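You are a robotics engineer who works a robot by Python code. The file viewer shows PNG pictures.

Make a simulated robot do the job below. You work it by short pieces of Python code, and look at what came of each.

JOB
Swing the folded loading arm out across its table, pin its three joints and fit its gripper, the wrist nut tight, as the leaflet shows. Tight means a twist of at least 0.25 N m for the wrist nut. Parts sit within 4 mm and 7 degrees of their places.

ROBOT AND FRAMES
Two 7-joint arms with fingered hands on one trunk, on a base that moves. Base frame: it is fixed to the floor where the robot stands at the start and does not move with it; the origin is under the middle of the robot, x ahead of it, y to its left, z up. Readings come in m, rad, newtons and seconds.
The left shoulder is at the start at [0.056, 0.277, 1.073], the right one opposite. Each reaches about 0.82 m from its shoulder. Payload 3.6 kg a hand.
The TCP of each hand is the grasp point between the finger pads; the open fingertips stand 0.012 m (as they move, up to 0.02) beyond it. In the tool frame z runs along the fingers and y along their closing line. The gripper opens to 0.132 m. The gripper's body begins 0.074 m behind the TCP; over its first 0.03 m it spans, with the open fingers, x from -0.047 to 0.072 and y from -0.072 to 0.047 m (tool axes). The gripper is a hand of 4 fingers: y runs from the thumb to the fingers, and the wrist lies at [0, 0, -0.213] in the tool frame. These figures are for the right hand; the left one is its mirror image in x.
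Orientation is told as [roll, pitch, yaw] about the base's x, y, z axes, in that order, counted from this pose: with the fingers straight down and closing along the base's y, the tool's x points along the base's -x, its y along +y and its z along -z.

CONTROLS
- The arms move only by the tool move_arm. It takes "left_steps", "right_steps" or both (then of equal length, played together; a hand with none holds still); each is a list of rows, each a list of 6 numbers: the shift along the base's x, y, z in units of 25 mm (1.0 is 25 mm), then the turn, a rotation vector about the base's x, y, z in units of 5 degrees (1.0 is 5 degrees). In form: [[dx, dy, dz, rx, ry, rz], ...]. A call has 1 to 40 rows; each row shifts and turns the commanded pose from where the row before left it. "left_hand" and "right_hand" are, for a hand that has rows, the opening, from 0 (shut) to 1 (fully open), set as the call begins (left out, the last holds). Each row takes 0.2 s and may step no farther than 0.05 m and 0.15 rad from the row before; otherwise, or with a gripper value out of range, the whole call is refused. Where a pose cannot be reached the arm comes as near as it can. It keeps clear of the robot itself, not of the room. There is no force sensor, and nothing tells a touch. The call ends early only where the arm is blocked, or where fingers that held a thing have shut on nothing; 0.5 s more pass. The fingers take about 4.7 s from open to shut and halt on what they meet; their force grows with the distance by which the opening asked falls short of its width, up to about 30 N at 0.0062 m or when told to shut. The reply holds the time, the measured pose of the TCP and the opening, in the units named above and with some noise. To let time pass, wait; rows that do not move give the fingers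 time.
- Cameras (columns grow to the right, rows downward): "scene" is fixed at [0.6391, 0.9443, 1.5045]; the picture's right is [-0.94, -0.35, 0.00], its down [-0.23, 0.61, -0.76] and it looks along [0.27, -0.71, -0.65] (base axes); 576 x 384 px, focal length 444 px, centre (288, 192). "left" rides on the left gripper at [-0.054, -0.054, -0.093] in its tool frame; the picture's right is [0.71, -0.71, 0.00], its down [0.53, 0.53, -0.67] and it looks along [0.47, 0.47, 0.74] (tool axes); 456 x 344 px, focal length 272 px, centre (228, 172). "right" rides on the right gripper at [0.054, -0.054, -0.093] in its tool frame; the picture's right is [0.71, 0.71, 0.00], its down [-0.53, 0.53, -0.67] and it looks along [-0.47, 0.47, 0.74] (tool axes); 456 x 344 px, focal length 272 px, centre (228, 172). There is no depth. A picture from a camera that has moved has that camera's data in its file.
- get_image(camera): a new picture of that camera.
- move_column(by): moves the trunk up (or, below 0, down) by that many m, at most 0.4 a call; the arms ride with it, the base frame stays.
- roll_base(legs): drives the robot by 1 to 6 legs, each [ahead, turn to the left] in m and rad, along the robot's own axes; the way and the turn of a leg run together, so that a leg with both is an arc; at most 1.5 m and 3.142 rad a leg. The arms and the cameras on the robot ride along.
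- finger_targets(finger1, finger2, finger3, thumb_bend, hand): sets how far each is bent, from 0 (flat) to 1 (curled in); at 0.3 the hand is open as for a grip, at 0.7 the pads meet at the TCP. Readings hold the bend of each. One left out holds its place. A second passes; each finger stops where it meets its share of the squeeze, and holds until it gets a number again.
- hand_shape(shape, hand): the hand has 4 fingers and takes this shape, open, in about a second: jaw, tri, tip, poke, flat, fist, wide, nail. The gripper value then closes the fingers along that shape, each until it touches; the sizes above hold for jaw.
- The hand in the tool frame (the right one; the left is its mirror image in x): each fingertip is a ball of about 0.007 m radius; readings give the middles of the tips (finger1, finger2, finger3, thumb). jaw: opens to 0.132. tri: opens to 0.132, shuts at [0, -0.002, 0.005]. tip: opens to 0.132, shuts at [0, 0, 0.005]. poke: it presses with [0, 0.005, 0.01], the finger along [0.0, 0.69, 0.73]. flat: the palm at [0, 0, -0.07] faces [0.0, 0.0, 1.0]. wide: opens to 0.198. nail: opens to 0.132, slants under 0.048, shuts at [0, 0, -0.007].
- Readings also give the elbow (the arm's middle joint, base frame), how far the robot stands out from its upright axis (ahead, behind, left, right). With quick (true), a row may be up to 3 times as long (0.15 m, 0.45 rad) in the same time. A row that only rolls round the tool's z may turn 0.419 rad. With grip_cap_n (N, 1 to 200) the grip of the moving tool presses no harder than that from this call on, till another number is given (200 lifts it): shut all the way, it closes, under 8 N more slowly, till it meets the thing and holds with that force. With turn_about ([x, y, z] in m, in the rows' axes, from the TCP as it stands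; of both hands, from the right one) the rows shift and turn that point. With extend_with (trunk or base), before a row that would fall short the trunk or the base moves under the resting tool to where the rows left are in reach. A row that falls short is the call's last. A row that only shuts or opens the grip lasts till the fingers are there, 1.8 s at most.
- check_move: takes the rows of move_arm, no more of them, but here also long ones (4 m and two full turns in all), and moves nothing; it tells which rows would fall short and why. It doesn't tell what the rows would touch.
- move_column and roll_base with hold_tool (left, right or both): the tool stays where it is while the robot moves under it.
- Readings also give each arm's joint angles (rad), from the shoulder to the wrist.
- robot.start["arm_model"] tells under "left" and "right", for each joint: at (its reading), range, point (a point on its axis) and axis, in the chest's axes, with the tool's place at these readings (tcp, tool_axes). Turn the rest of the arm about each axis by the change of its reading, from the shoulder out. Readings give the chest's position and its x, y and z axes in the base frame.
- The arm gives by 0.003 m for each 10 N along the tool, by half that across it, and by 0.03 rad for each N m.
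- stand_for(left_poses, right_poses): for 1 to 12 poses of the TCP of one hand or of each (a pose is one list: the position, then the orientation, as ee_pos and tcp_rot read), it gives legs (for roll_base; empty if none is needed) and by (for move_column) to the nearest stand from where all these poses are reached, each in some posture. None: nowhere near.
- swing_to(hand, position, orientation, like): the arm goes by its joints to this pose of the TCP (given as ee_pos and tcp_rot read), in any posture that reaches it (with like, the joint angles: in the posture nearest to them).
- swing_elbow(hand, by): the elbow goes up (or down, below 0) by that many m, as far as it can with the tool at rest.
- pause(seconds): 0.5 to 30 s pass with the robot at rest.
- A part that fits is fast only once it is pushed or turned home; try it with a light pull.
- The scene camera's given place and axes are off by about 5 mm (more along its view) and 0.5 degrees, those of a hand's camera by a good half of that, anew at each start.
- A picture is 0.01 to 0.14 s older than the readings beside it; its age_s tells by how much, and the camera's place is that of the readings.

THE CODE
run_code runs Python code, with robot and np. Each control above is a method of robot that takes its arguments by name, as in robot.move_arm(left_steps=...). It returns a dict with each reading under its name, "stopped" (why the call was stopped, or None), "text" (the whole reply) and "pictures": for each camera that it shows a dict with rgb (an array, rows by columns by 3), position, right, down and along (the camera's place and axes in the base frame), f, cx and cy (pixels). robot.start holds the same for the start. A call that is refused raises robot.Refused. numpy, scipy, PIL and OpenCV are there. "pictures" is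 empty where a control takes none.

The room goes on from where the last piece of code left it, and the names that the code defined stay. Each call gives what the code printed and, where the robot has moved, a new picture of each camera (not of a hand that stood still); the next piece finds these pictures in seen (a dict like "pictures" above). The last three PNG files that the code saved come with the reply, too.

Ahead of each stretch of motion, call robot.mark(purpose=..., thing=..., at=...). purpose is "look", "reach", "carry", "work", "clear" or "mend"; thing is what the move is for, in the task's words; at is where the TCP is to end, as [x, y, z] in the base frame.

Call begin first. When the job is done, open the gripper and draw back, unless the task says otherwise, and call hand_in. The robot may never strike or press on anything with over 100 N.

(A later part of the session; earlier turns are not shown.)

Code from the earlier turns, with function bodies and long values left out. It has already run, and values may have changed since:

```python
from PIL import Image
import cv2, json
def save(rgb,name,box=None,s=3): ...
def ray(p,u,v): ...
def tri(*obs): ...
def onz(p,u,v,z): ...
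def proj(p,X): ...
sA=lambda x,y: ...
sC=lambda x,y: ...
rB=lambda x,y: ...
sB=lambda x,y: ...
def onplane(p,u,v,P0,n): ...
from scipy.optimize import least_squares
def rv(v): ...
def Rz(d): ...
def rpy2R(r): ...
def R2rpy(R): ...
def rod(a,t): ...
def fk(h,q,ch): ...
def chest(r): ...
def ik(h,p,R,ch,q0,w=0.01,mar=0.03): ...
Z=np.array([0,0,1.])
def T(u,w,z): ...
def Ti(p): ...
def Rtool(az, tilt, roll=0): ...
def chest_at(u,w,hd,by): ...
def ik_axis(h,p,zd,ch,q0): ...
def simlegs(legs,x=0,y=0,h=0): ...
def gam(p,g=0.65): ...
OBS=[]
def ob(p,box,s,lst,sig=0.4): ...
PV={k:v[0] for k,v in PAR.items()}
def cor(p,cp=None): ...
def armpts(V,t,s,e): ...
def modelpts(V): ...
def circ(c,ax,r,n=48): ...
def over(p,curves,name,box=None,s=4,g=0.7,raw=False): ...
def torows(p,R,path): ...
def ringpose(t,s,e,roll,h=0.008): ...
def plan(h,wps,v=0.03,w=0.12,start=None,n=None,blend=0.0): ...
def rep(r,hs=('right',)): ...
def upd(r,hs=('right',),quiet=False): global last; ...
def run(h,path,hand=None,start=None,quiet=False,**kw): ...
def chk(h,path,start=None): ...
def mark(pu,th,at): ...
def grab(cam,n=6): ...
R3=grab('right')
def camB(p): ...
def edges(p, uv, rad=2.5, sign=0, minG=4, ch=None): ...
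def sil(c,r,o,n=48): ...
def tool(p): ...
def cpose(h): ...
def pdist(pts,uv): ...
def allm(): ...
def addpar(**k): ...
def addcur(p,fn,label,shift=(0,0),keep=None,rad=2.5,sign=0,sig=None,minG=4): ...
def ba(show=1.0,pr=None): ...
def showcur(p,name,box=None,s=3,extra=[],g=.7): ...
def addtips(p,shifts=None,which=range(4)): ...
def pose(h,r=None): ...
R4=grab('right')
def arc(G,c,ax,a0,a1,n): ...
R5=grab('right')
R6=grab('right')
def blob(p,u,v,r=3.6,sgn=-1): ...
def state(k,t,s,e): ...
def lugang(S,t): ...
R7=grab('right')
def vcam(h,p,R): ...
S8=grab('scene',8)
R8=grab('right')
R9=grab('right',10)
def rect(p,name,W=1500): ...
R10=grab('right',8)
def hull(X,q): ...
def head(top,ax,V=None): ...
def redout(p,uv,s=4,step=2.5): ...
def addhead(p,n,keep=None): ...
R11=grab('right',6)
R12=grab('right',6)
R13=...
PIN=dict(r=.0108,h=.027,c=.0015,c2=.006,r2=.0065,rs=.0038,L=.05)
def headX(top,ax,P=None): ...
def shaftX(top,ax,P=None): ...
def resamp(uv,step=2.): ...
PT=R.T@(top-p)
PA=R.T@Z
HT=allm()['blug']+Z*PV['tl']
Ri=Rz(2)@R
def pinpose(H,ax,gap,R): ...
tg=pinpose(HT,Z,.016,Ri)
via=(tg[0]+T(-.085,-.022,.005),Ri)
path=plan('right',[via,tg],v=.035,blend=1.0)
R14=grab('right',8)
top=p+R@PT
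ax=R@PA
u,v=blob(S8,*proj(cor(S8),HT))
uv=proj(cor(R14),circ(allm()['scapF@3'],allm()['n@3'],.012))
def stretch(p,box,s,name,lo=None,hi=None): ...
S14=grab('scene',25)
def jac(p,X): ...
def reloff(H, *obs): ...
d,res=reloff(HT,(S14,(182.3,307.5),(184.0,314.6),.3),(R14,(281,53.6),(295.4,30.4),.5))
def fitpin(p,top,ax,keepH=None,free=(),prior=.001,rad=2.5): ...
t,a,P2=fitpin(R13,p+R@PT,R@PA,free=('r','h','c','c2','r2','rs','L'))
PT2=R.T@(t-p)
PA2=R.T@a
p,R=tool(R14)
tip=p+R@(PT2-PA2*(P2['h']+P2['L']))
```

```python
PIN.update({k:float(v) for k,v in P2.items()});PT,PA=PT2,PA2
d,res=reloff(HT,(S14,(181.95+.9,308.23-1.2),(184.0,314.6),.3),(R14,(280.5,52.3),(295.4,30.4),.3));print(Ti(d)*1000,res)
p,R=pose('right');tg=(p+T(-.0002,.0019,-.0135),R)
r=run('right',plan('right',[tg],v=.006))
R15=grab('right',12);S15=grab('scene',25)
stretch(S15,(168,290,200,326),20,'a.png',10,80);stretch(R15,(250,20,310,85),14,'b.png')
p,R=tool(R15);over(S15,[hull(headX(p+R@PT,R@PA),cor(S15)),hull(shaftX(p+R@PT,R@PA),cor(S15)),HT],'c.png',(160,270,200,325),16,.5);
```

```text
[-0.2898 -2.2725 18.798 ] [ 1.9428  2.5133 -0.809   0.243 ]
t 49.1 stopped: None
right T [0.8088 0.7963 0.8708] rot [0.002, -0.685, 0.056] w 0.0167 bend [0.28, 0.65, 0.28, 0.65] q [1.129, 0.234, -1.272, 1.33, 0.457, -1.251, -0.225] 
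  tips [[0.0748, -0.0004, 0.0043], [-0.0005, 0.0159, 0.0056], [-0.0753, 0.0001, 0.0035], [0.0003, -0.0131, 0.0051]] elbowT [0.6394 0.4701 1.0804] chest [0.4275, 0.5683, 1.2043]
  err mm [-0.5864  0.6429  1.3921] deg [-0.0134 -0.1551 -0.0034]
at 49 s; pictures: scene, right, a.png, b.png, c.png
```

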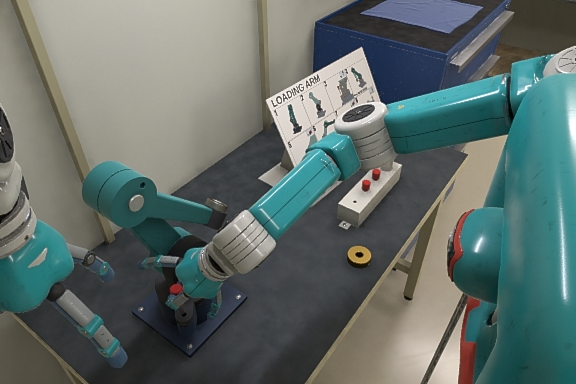

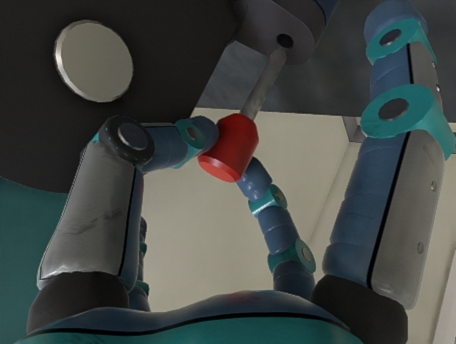

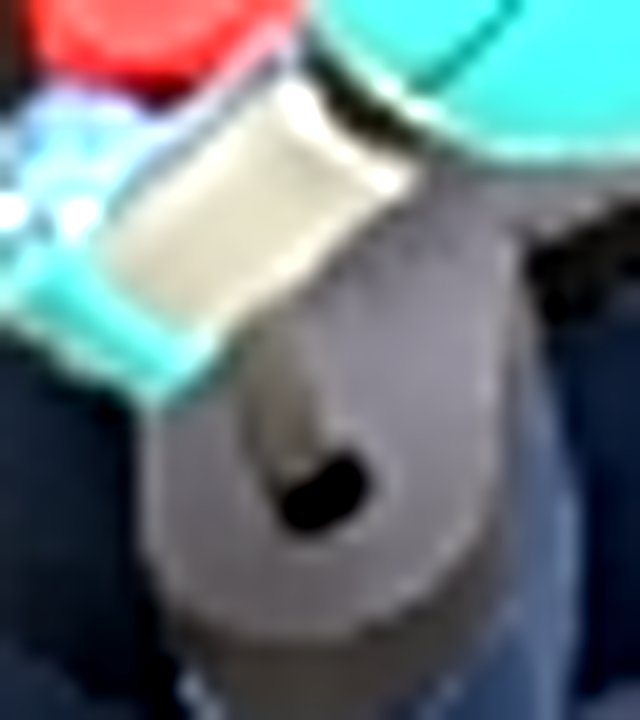

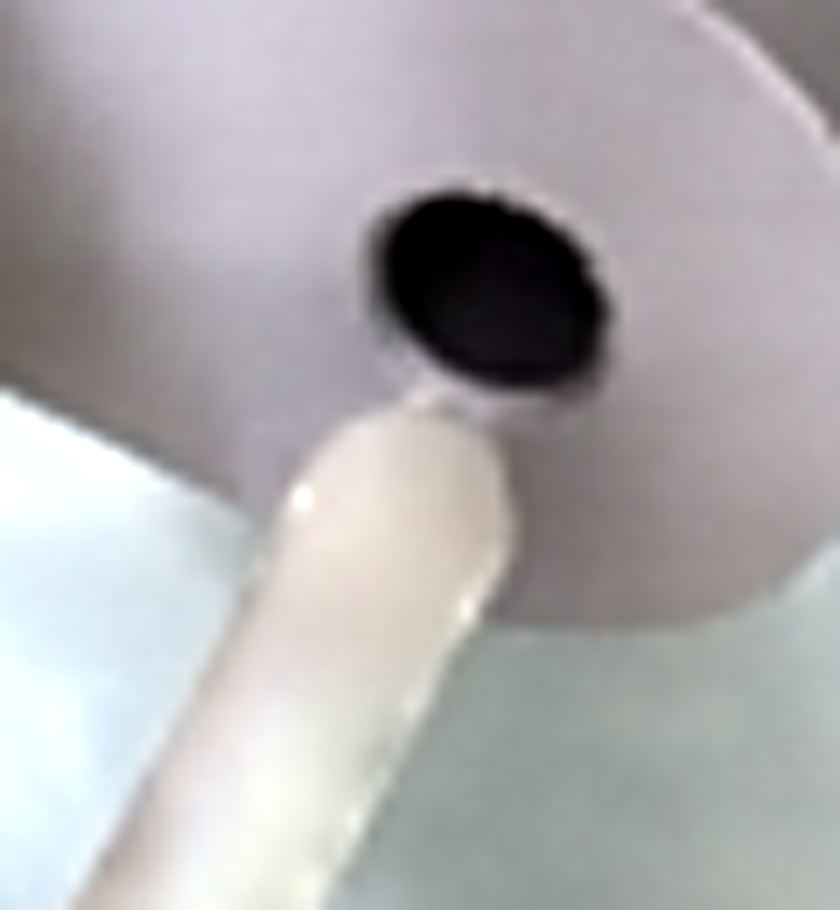

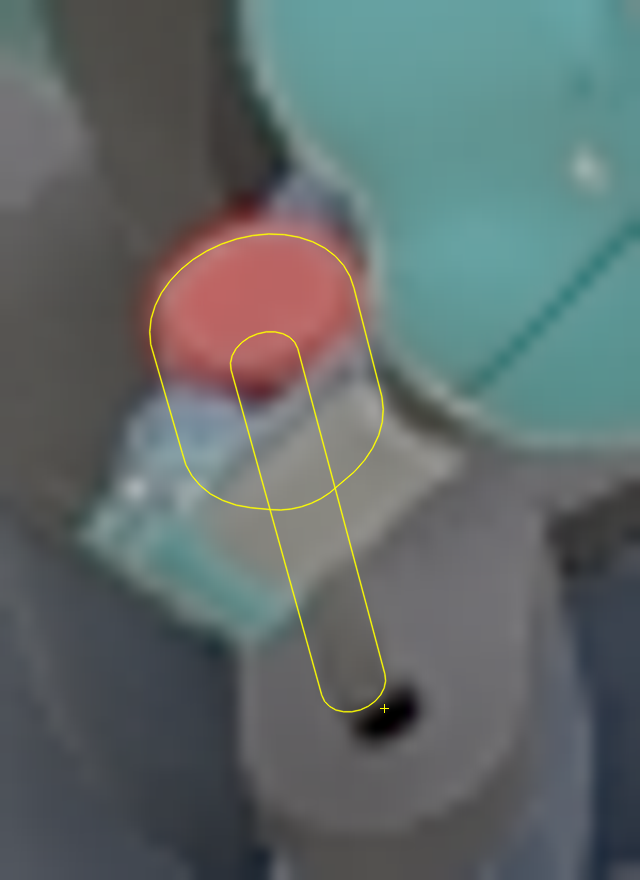

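```python
d,res=reloff(HT,(S15,(182.7,312.3),(184.0,314.6),.25),(R15,(280.5,52.3),(285,40.9),.3));print(Ti(d)*1000,res)
p,R=pose('right');c=-d*[1,1,0]*.85
path=[(p+c*.7-Z*.001,R),(p+c-Z*.003,R)]+[(p+c-Z*z,R) for z in (.005,.008,.011,.015,.019)]
mark('work','pin (turret)',p+c-Z*.052)
r=run('right',path);cmd=path[-1]
R16=grab('right',6);S16=grab('scene',12)
stretch(S16,(168,290,200,326),20,'a.png',10,80)
p,R=tool(R16);over(R16,[hull(headX(p+R@PT,R@PA),cor(R16)),hull(shaftX(p+R@PT,R@PA),cor(R16))],'b.png',(150,30,330,220),5,.5);
```

```text
[-0.0619  0.992   7.0367] [ 1.3696  1.8184 -0.7018  0.199 ]
t 50.7 stopped: None
right T [0.8086 0.7947 0.8513] rot [0.002, -0.685, 0.056] w 0.0167 bend [0.28, 0.65, 0.28, 0.65] q [1.112, 0.223, -1.307, 1.293, 0.44, -1.206, -0.204] 
  tips [[0.0748, -0.0004, 0.0043], [-0.0005, 0.0159, 0.0056], [-0.0753, 0.0001, 0.0035], [0.0002, -0.0143, 0.005]] elbowT [0.6372 0.4697 1.0729] chest [0.4283, 0.567, 1.2058]
  err mm [-0.9859  0.0175  0.8707] deg [-0.0575  0.107   0.0367]
at 51 s; pictures: scene, right, a.png, b.png
```

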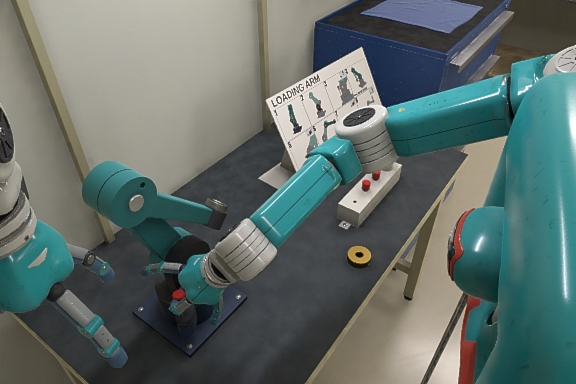

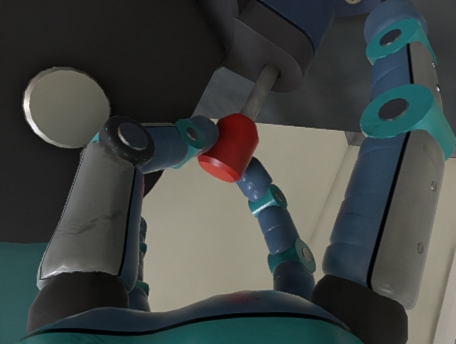

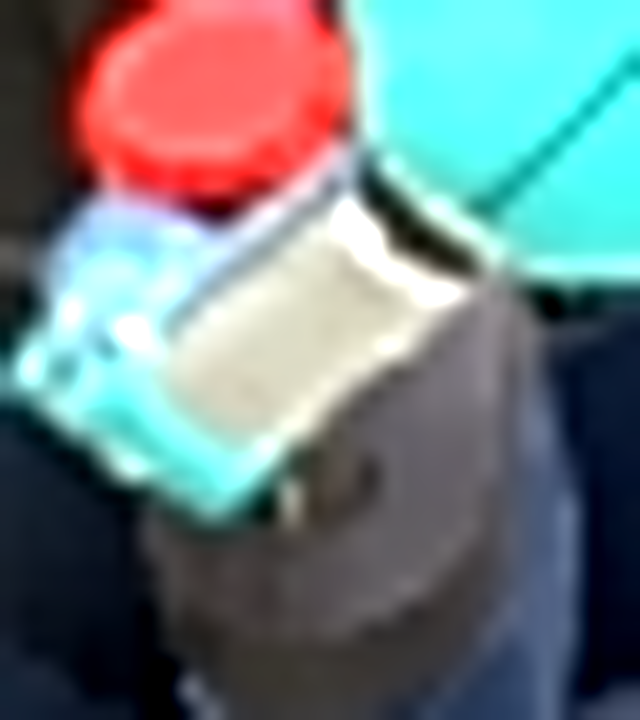

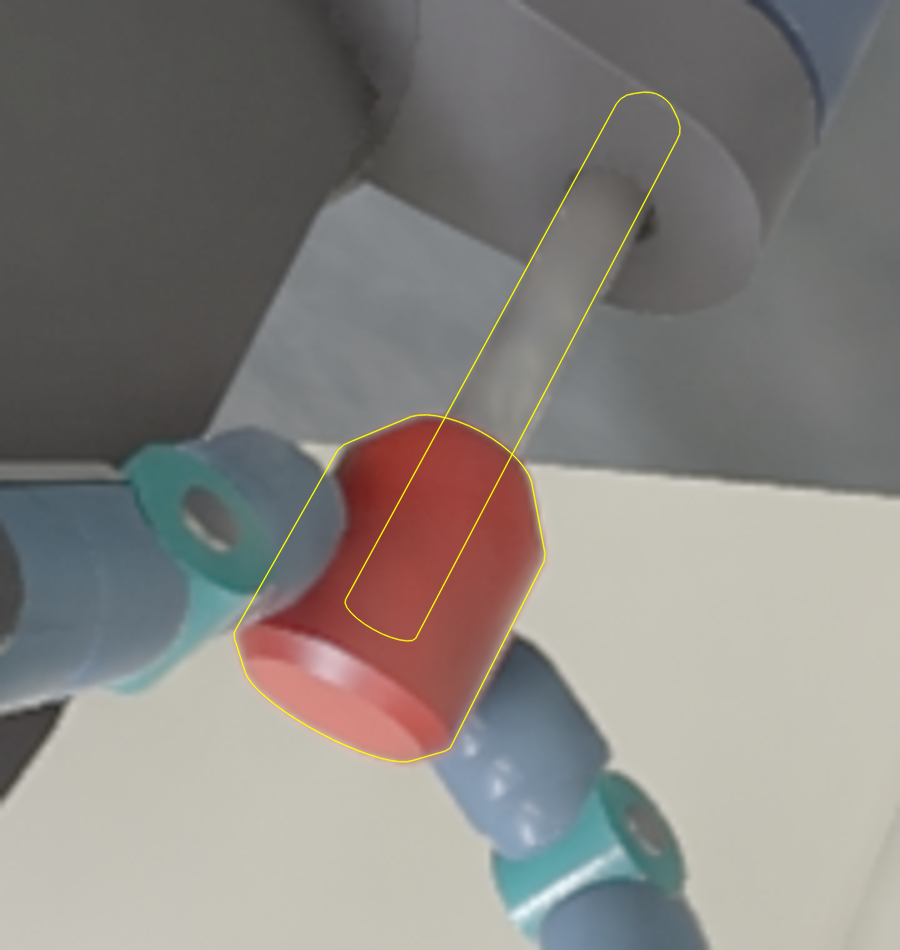

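```python
def pinview(name='b.png',box=(150,30,330,220),s=5,n=6):
    P=grab('right',n);p,R=tool(P);over(P,[hull(headX(p+R@PT,R@PA),cor(P)),hull(shaftX(p+R@PT,R@PA),cor(P))],name,box,s,.5);return P
path=plan('right',[(cmd[0]+T(-.0005,0,-.004),cmd[1]),(cmd[0]+T(-.0005,0,-.018),cmd[1])],v=.005,start=cmd)
r=run('right',path,start=cmd);cmd=path[-1]
R17=pinview()
```

```text
t 52.8 stopped: None
right T [0.8079 0.7952 0.8329] rot [0.002, -0.685, 0.056] w 0.0167 bend [0.28, 0.65, 0.28, 0.65] q [1.089, 0.197, -1.321, 1.237, 0.417, -1.166, -0.201] 
  tips [[0.0748, -0.0004, 0.0043], [-0.0005, 0.0159, 0.0056], [-0.0753, 0.0001, 0.0035], [0.0002, -0.0143, 0.005]] elbowT [0.6262 0.4757 1.068 ] chest [0.4283, 0.5669, 1.2058]
  err mm [ 1.3512  0.0361 -0.6765] deg [-0.0227  0.1052 -0.1281]
at 53 s; pictures: scene, right, b.png
```

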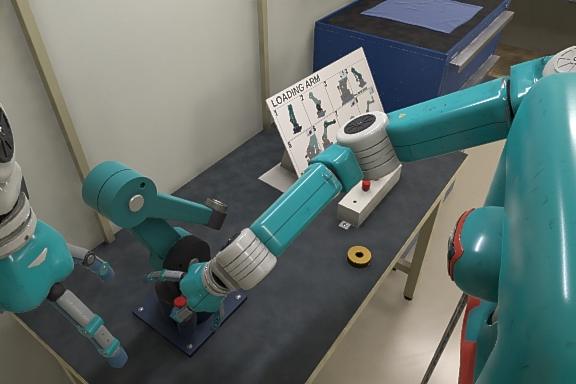

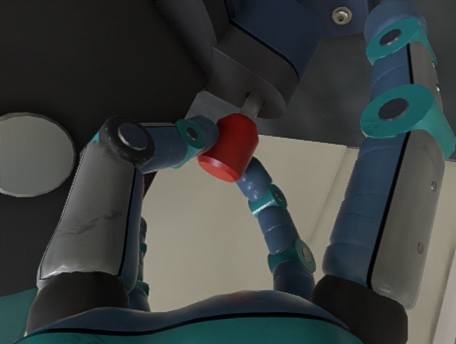

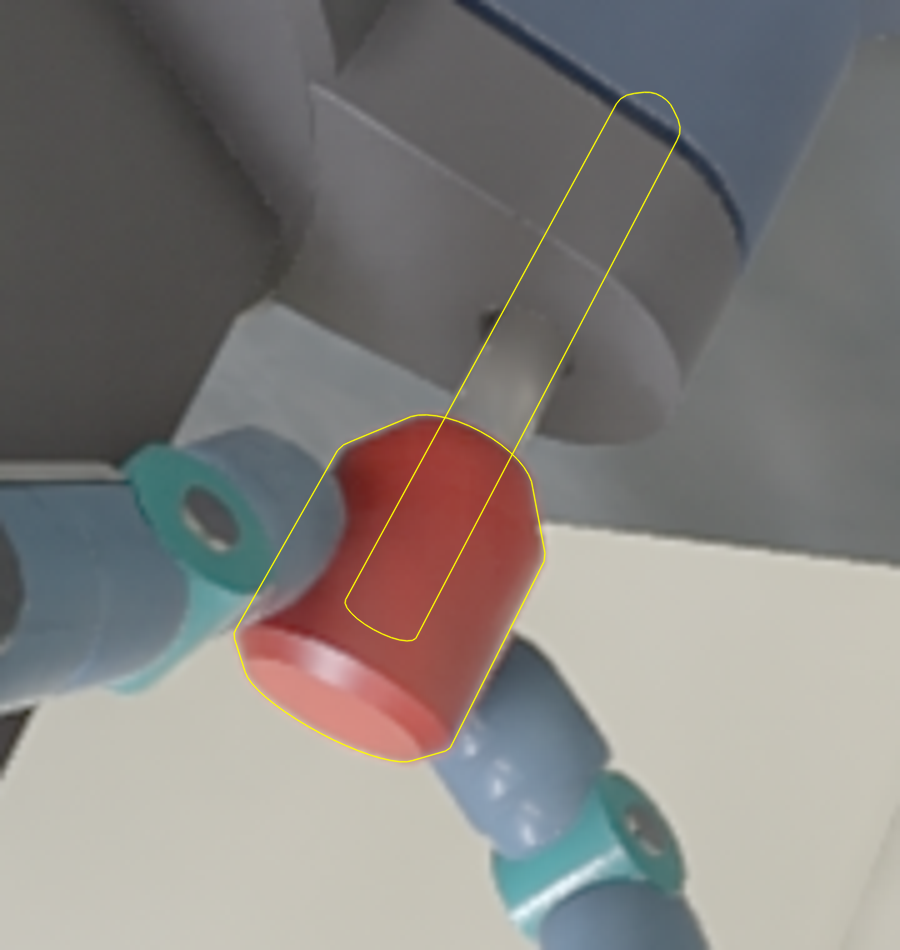

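```python
path=plan('right',[(cmd[0]+T(0.0002,0,-.0185),cmd[1])],v=.005,start=cmd)
r=run('right',path,start=cmd);cmd=path[-1]
R18=pinview()
```

```text
t 54.2 stopped: None
right T [0.8066 0.7939 0.82  ] rot [0.002, -0.69, 0.059] w 0.0167 bend [0.28, 0.66, 0.28, 0.65] q [1.07, 0.18, -1.333, 1.197, 0.391, -1.133, -0.192] 
  tips [[0.0748, -0.0004, 0.0043], [-0.0005, 0.0159, 0.0056], [-0.0753, 0.0001, 0.0035], [0.0002, -0.0143, 0.005]] elbowT [0.6256 0.4777 1.0585] chest [0.4259, 0.5676, 1.2075]
  err mm [ 0.5999 -1.0647  3.5679] deg [-0.0376 -0.1628 -0.0493]
at 54 s; pictures: scene, right, b.png
```

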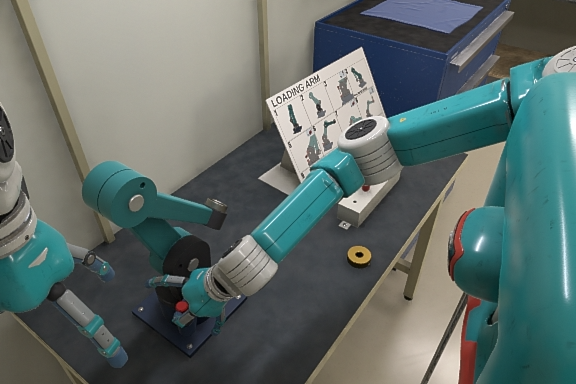

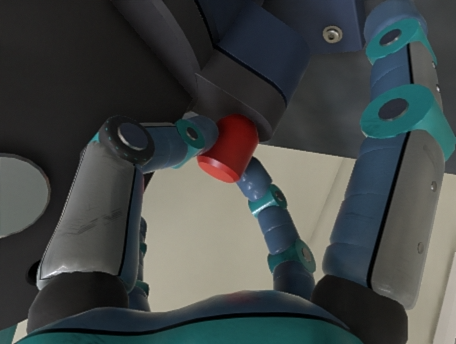

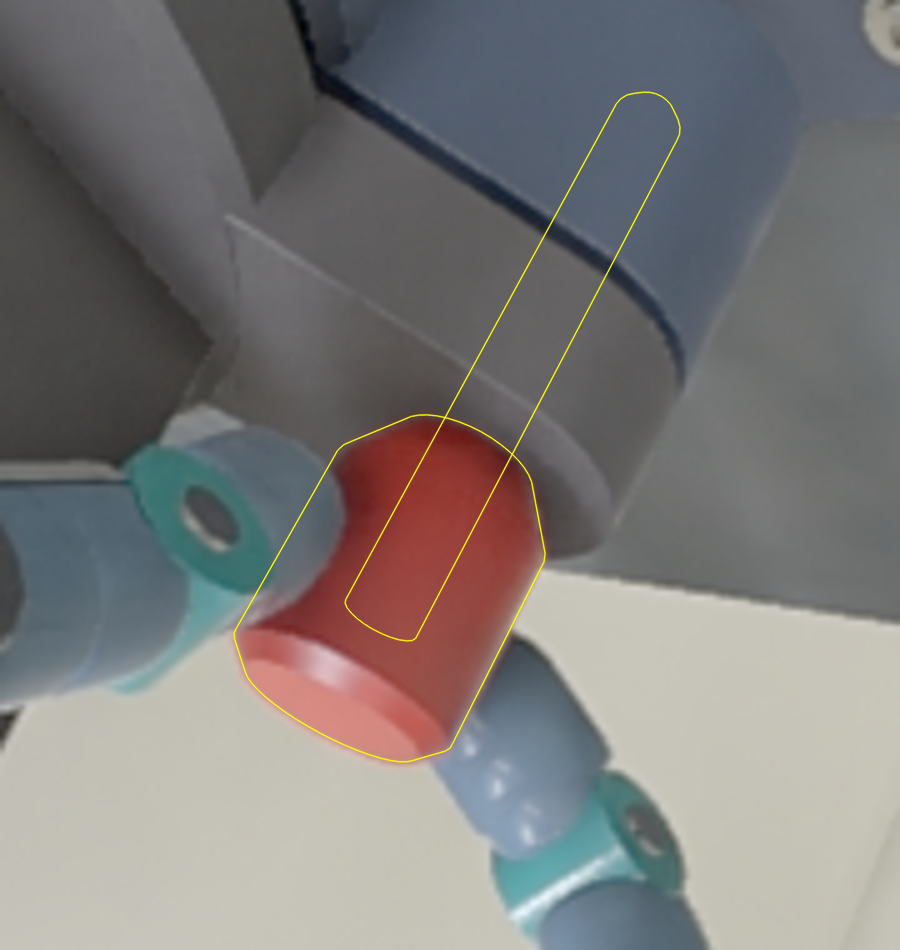

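```python
er=Rz(PV['al'])[:,0];et=np.cross(Z,er)
def lugX(c,r): 
    a=np.linspace(np.pi/2,-np.pi/2,25)[:,None];return np.vstack([c+et*r-er*.02,c+r*(np.cos(a)*er+np.sin(a)*et),c-et*r-er*.02])
ims=[]
for P,gap in [(R15,.0523),(R17,.0140),(R18,0)]:
    p,R=tool(P);c=p+R@(PT-PA*(PIN['h']+gap))
    if P is R15: c=onz(cor(P),285,40.9,c[2])
    ims.append(over(P,[lugX(c,.016),circ(c,Z,.0045)],None,(180,10,330,160),4,.45))
Image.fromarray(np.hstack(ims)).save('a.png')
```

```text
at 54 s; pictures: a.png
```

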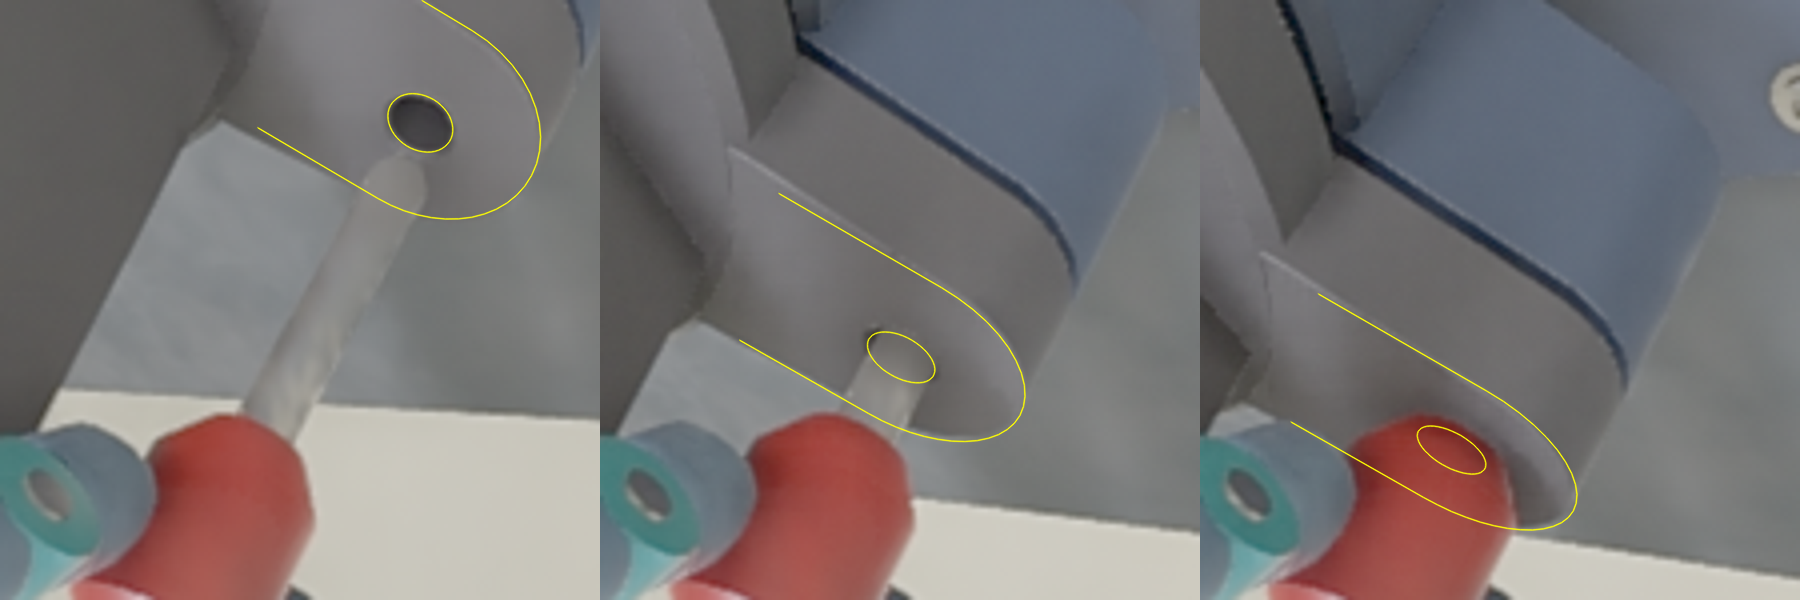

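```python
path=[(cmd[0]+Z*z,cmd[1]) for z in (.002,.004,.0045,.0045,.0045,.006,.0075,.009)]
r=run('right',path,hand=0.0,start=cmd,grip_cap_n=2);cmd=path[-1]
R19=pinview()
```

```text
t 56.3 stopped: None
right T [0.8084 0.7937 0.8248] rot [0.003, -0.685, 0.058] w 0.0168 bend [0.13, 0.64, 0.13, 0.65] q [1.077, 0.19, -1.325, 1.22, 0.403, -1.15, -0.199] 
  tips [[0.0888, -0.0004, -0.0037], [0.0001, 0.0159, 0.0055], [-0.0899, 0.0001, -0.0036], [0.0005, -0.0154, 0.0061]] elbowT [0.6238 0.4768 1.0617] chest [0.4264, 0.5678, 1.2074]
  err mm [-0.3383  0.504   0.8379] deg [-0.047   0.1421 -0.0416]
at 56 s; pictures: scene, right, b.png
```

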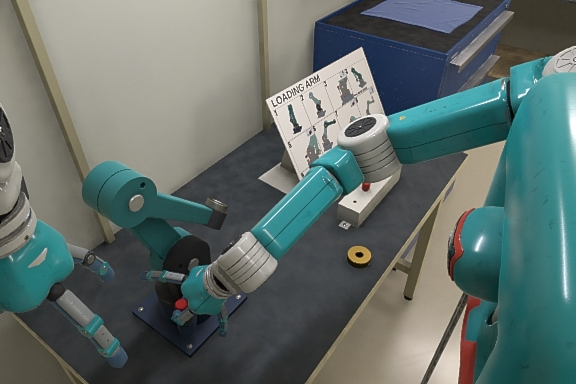

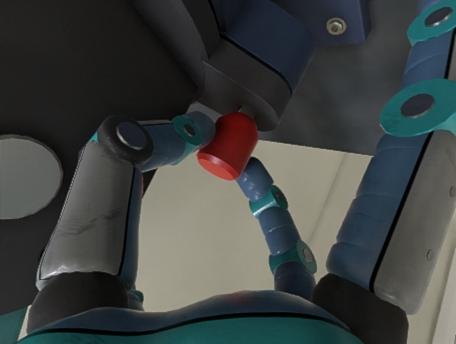

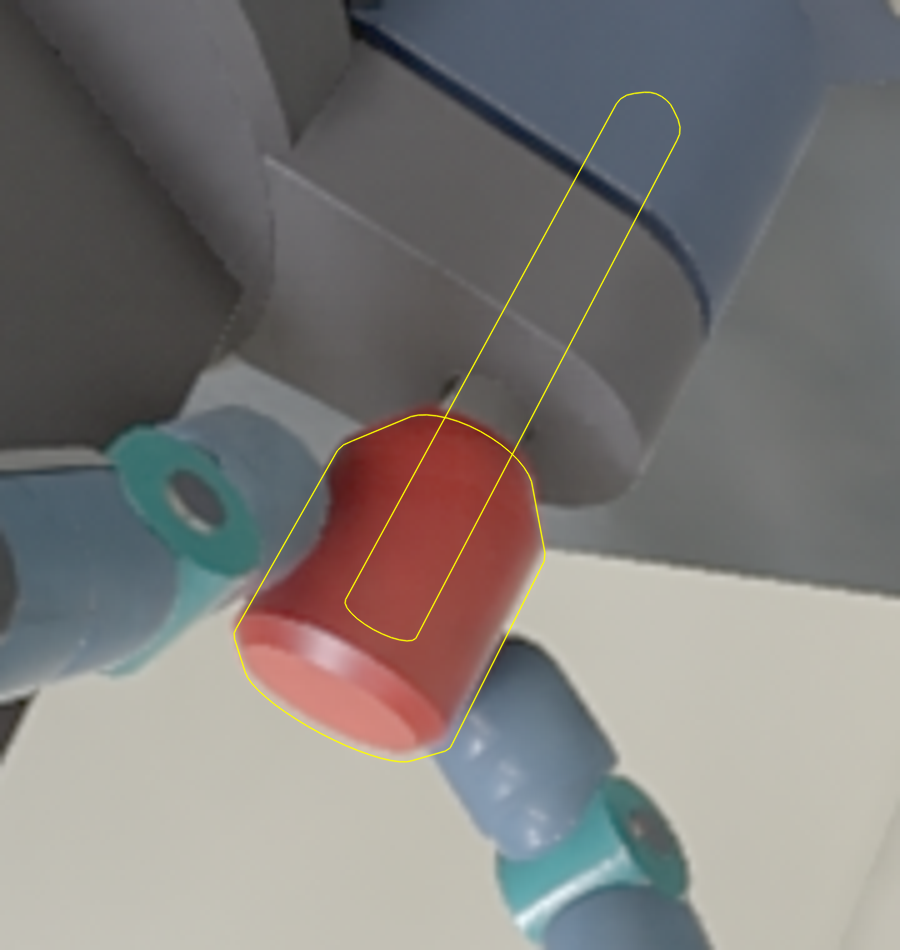

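```python
seat=(cmd[0]-Z*.0045,cmd[1])
mark('work','pin (turret)',seat[0])
path=[cmd]*2+plan('right',[(seat[0]+Z*.052,cmd[1])],v=.011,start=cmd)
r=run('right',path,hand=0.0,start=cmd,grip_cap_n=30);cmd=path[-1]
R20=pinview(n=10);S20=grab('scene',20)
stretch(S20,(168,290,200,326),20,'a.png',10,80);stretch(R20,(250,20,310,85),14,'c.png')
```

```text
t 58.5 stopped: None
right T [0.8076 0.7946 0.8711] rot [0.001, -0.685, 0.058] w 0.0169 bend [0.27, 0.66, 0.26, 0.65] q [1.129, 0.241, -1.276, 1.342, 0.459, -1.253, -0.22] 
  tips [[0.0767, 0.0001, 0.0036], [-0.0001, 0.0144, 0.0054], [-0.0767, -0.0001, 0.0044], [0.0005, -0.0129, 0.0053]] elbowT [0.6407 0.4664 1.0824] chest [0.4264, 0.5677, 1.2074]
  err mm [-0.6457 -1.8939  0.1557] deg [0.0075 0.0405 0.0448]
at 59 s; pictures: scene, right, b.png, a.png, c.png
```

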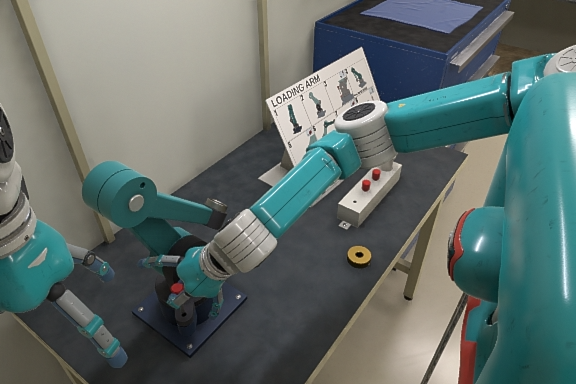

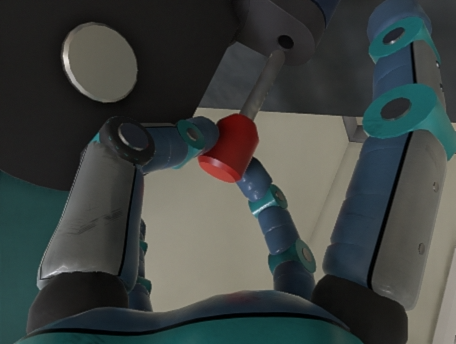

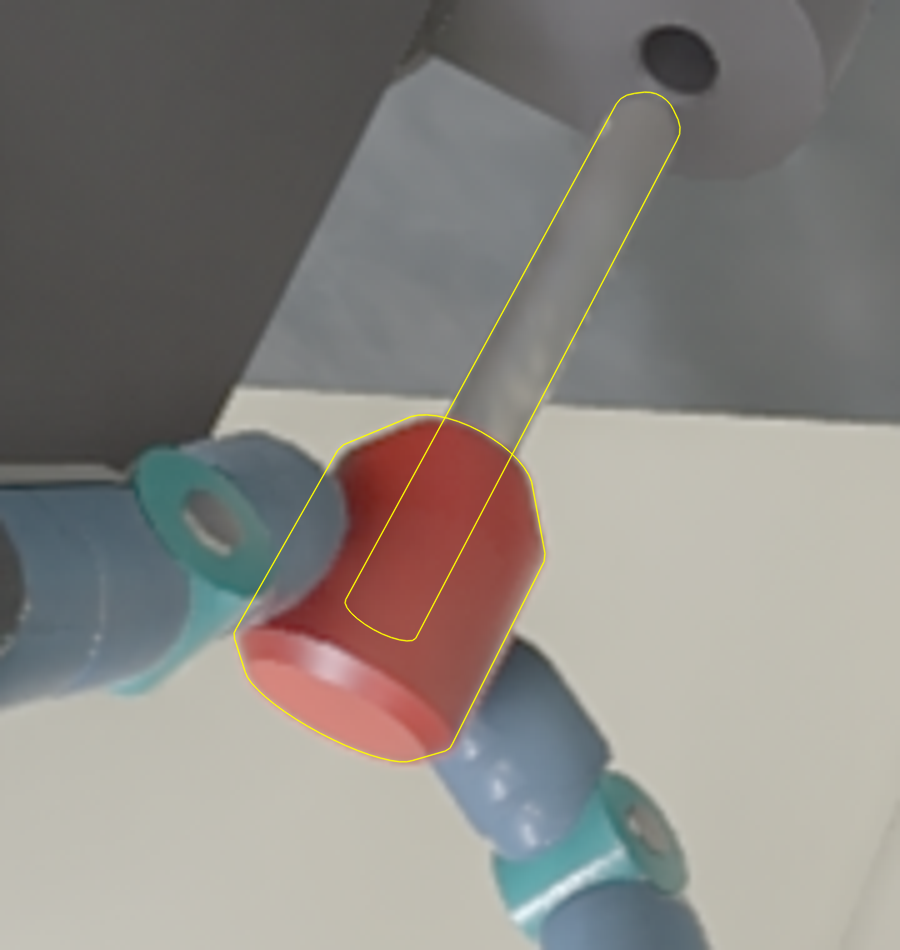

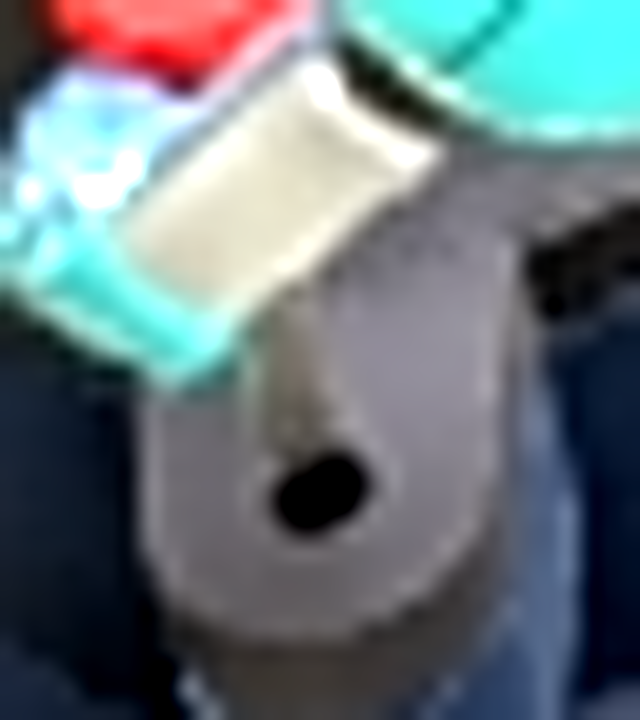

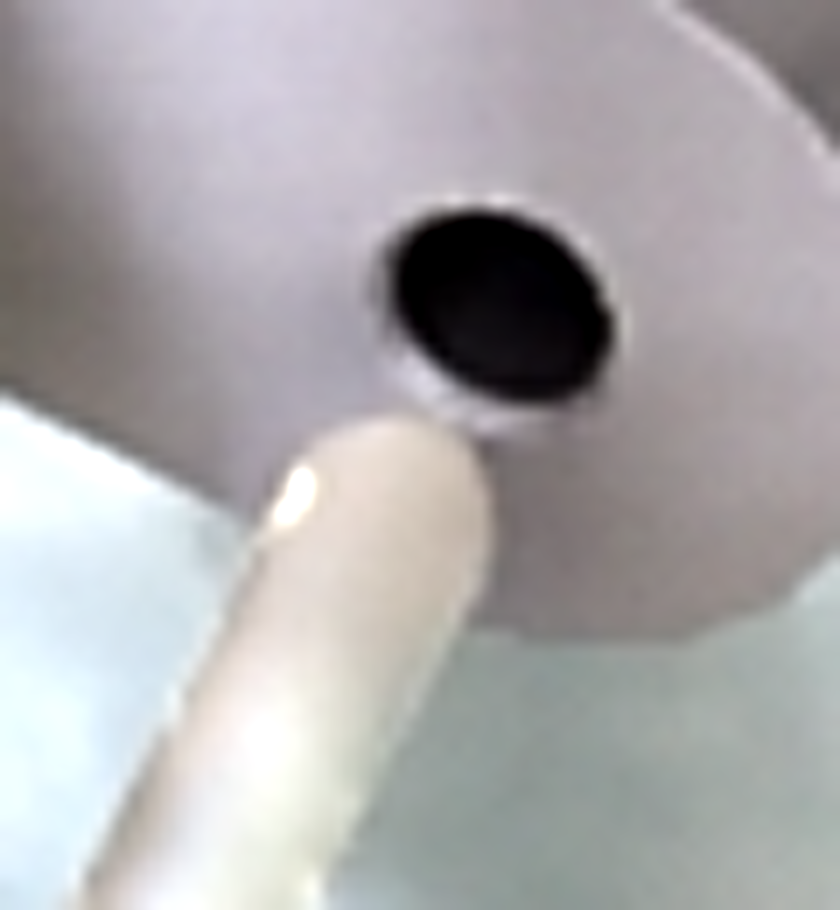

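```python
d,res=reloff(HT,(S20,(183.3,311.5),(184.0,314.6),.25),(R20,(279.3,52.6),(285.8,41.8),.3));print(Ti(d)*1000,res)
c=-d*[1,1,0]*.85;p,R=cmd
path=[(p+c*.7-Z*.001,R),(p+c-Z*.003,R)]+[(p+c-Z*z,R) for z in (.006,.009,.013,.018,.023)]+[(p+c*k-Z*z,R) for k,z in ((.9,.029),(.8,.036),(.7,.043),(.6,.049),(.6,.053),(.6,.056),(.6,.059),(.6,.061),(.6,.061))]
r=run('right',path,start=cmd);cmd=path[-1]
R21=pinview()
p,R=tool(R21);over(R21,[lugX(p+R@(PT-PA*PIN['h']),.016)],'a.png',(180,10,330,160),4,.45);
```

```text
[-0.0605 -0.4673  8.3572] [ 0.8339  1.1164 -0.4347  0.1232]
t 61.8 stopped: None
right T [0.8077 0.7962 0.8177] rot [0.001, -0.697, 0.057] w 0.0175 bend [0.27, 0.66, 0.26, 0.65] q [1.058, 0.171, -1.321, 1.189, 0.372, -1.131, -0.201] 
  tips [[0.0767, 0.0001, 0.0036], [0.0003, 0.0142, 0.0041], [-0.0767, -0.0001, 0.0044], [0.0005, -0.0129, 0.0053]] elbowT [0.625  0.4778 1.0559] chest [0.4244, 0.5666, 1.2061]
  err mm [ 0.6463 -0.3388  6.8259] deg [ 0.1019 -0.495  -0.2378]
at 62 s; pictures: scene, right, b.png, a.png
```

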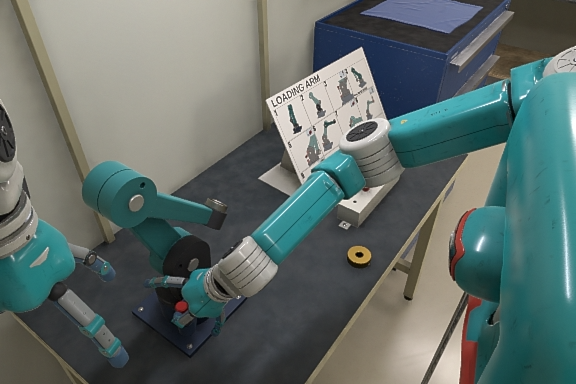

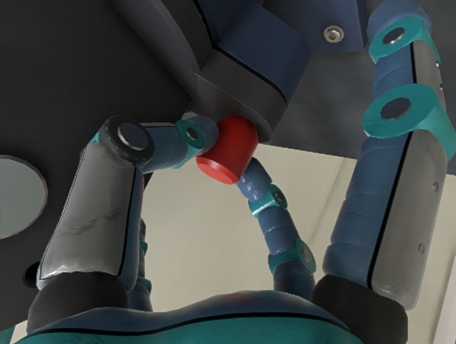

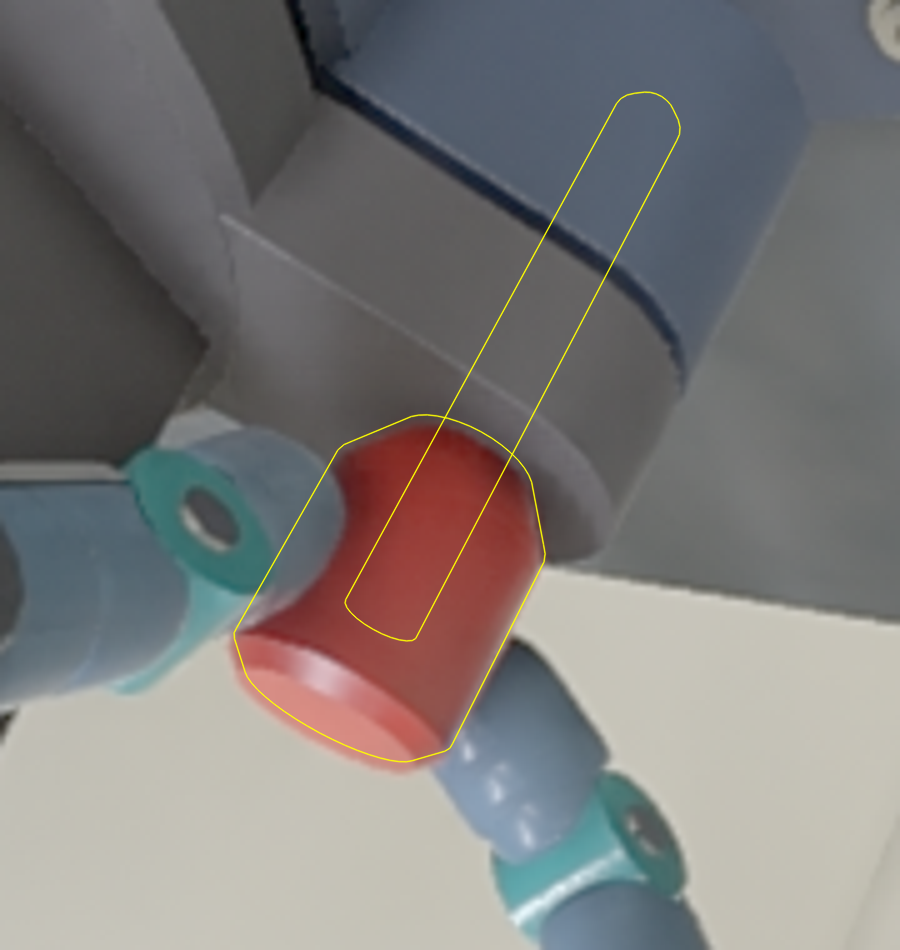

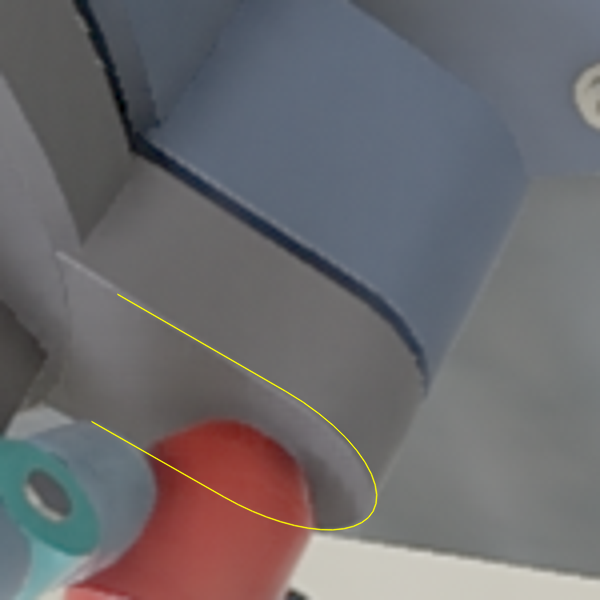

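```python
S21=grab('scene',15)
path=[(cmd[0]+Z*z,cmd[1]) for z in (.003,.006,.0075)]
r=run('right',path,start=cmd,quiet=True);cmd=path[-1]
R22=pinview('a.png')
path=[cmd]*3+[(cmd[0]+Z*z,cmd[1]) for z in (.001,.002,.003,.004)]
r=run('right',path,hand=0.0,start=cmd,grip_cap_n=1);cmd=path[-1]
R23=pinview();S23=grab('scene',15)
Image.fromarray(np.hstack([over(s_,[],None,(165,290,200,330),14) for s_ in (S21,S23)])).save('c.png')
```

```text
t 64.4 stopped: None
right T [0.8079 0.7957 0.8225] rot [0.004, -0.686, 0.057] w 0.0151 bend [0.09, 0.64, 0.13, 0.66] q [1.079, 0.185, -1.332, 1.21, 0.407, -1.141, -0.195] 
  tips [[0.0918, -0.0003, -0.006], [-0.0005, 0.0171, 0.0056], [-0.0884, -0.0004, -0.0029], [0.0001, -0.0144, 0.006]] elbowT [0.6272 0.4775 1.0624] chest [0.4266, 0.5674, 1.2063]
  err mm [0.0984 0.1581 0.6596] deg [ 0.0186  0.1226 -0.1377]
at 64 s; pictures: scene, right, a.png, b.png, c.png
```

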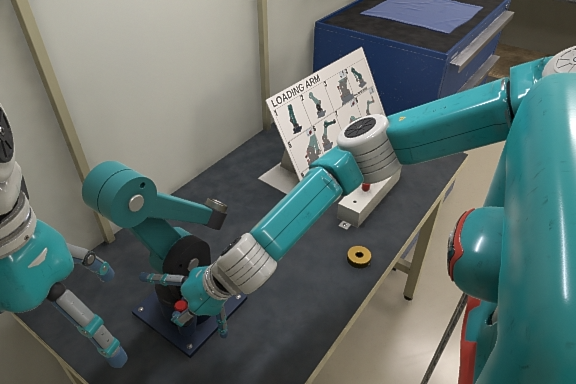

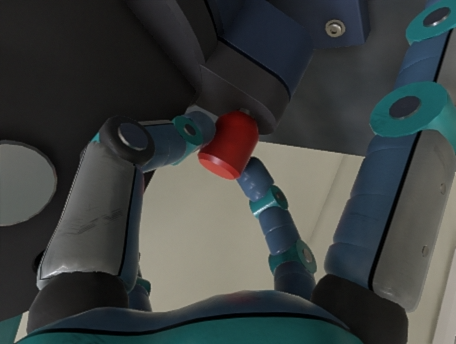

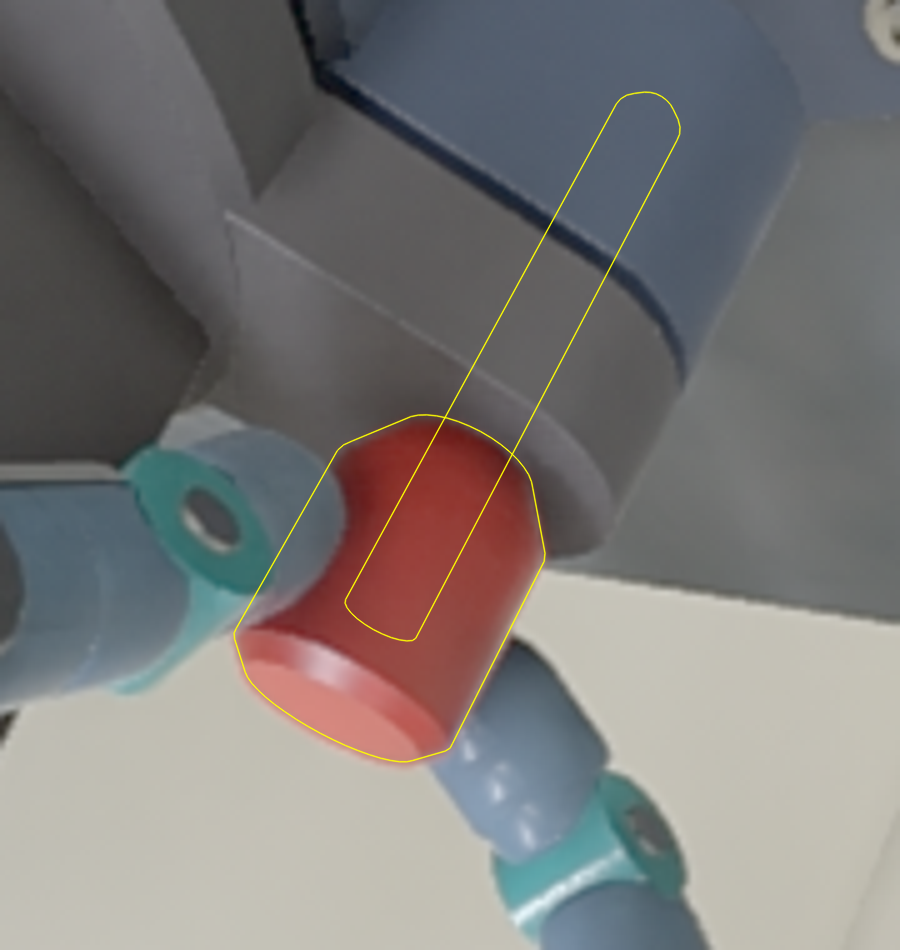

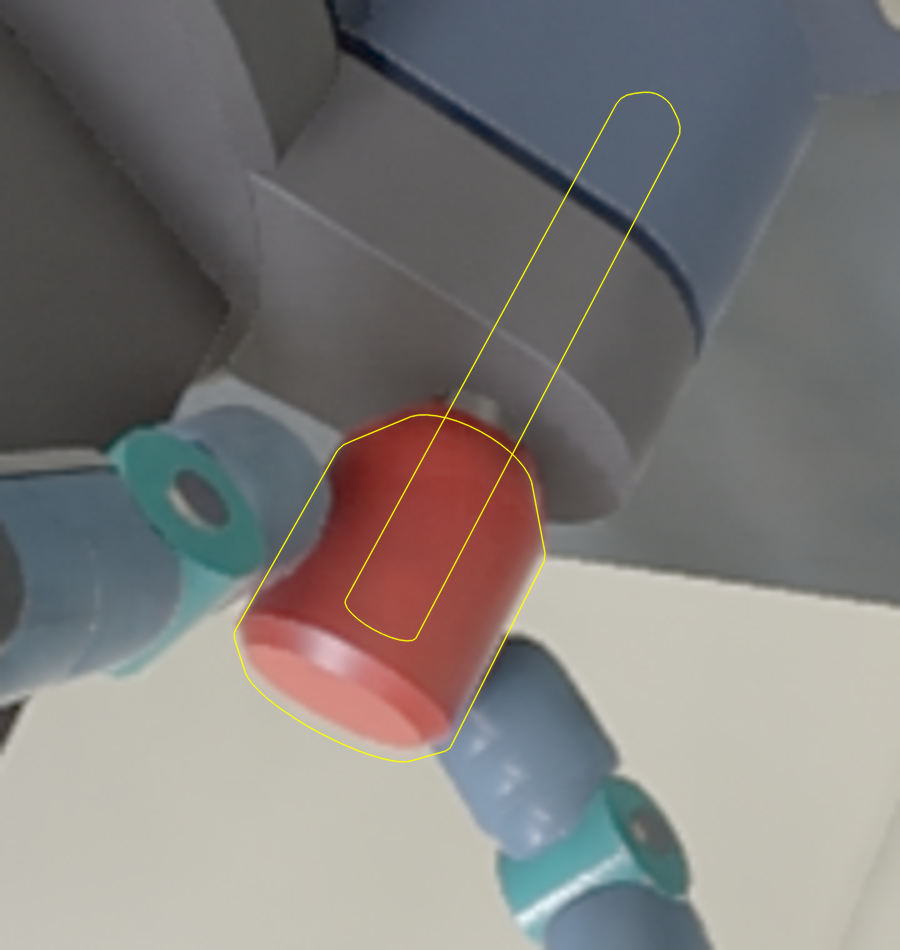

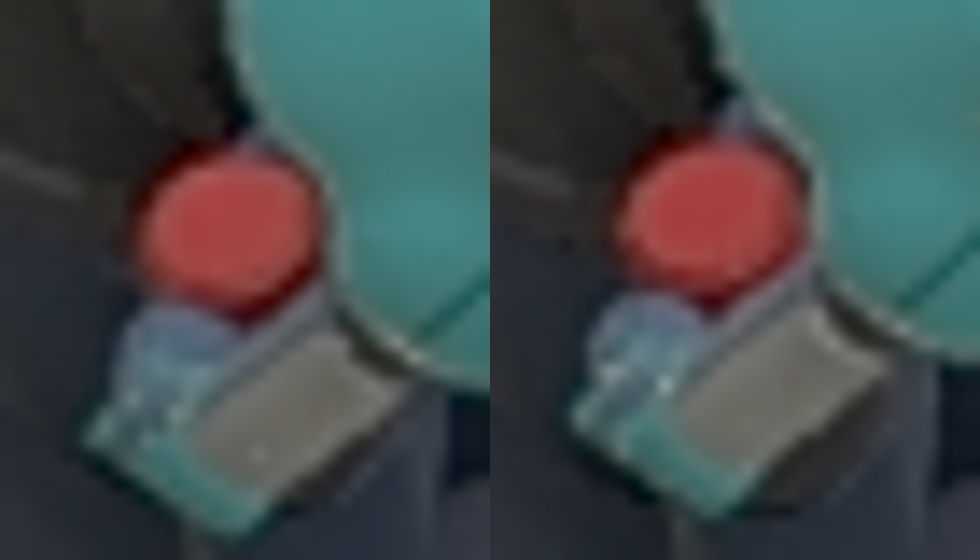

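```python
path=[(cmd[0]-Z*z,cmd[1]) for z in (.002,.004,.0045)]
r=run('right',path,start=cmd,quiet=True);cmd=path[-1]
p,R=cmd;back=(p-R[:,2]*.06,R)
mark('clear','pin (turret)',back[0])
path=[cmd]*3+plan('right',[back],v=.02,start=cmd)
r=run('right',path,hand=.28,start=cmd,grip_cap_n=26);cmd=path[-1]
R24=grab('right',8);S24=grab('scene',10)
over(R24,[hull(headX(HT+Z*PIN['h'],Z),cor(R24)),circ(allm()['sholeF@3'],allm()['n@3'],.0045)],'a.png',None,2.5,.5)
A=armpts(PV,254.7,110,-155)
def npose(c,roll): return (c,Rtool(-.3,90,roll))
gh=npose(A['E']+A['n']*.028,0);pre=npose(A['E']+A['n']*.085,0)
path=plan('right',[(T(.735,.79,.96),Rtool(9,62,0)),pre],v=.03,w=.12,start=cmd,blend=1.5)
print(len(path),chk('right',path+[gh]+arc(gh,A['S'],-A['n'],0,55,8),cmd))
```

```text
t 68.1 stopped: None
right T [0.7705 0.7826 0.8634] rot [0.003, -0.685, 0.058] w 0.0375 bend [0.11, 0.59, 0.05, 0.59] q [1.08, 0.276, -1.309, 1.504, 0.403, -1.344, -0.134] 
  tips [[0.0892, 0.0002, -0.0044], [0.0, 0.0255, 0.0055], [-0.0959, 0.0005, -0.0105], [0.0005, -0.0251, 0.0049]] elbowT [0.6368 0.4508 1.0687] chest [0.4266, 0.5674, 1.2063]
  err mm [-2.6372 -0.085   0.3381] deg [-0.0724  0.1525 -0.0423]
10 every row is in reach
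right fingertips at the last pose, as now bent (base frame): [[0.983, 0.447, 1.0], [0.976, 0.387, 1.072], [0.937, 0.301, 1.106], [0.968, 0.359, 1.031]]
at 68 s; pictures: scene, right, a.png
```

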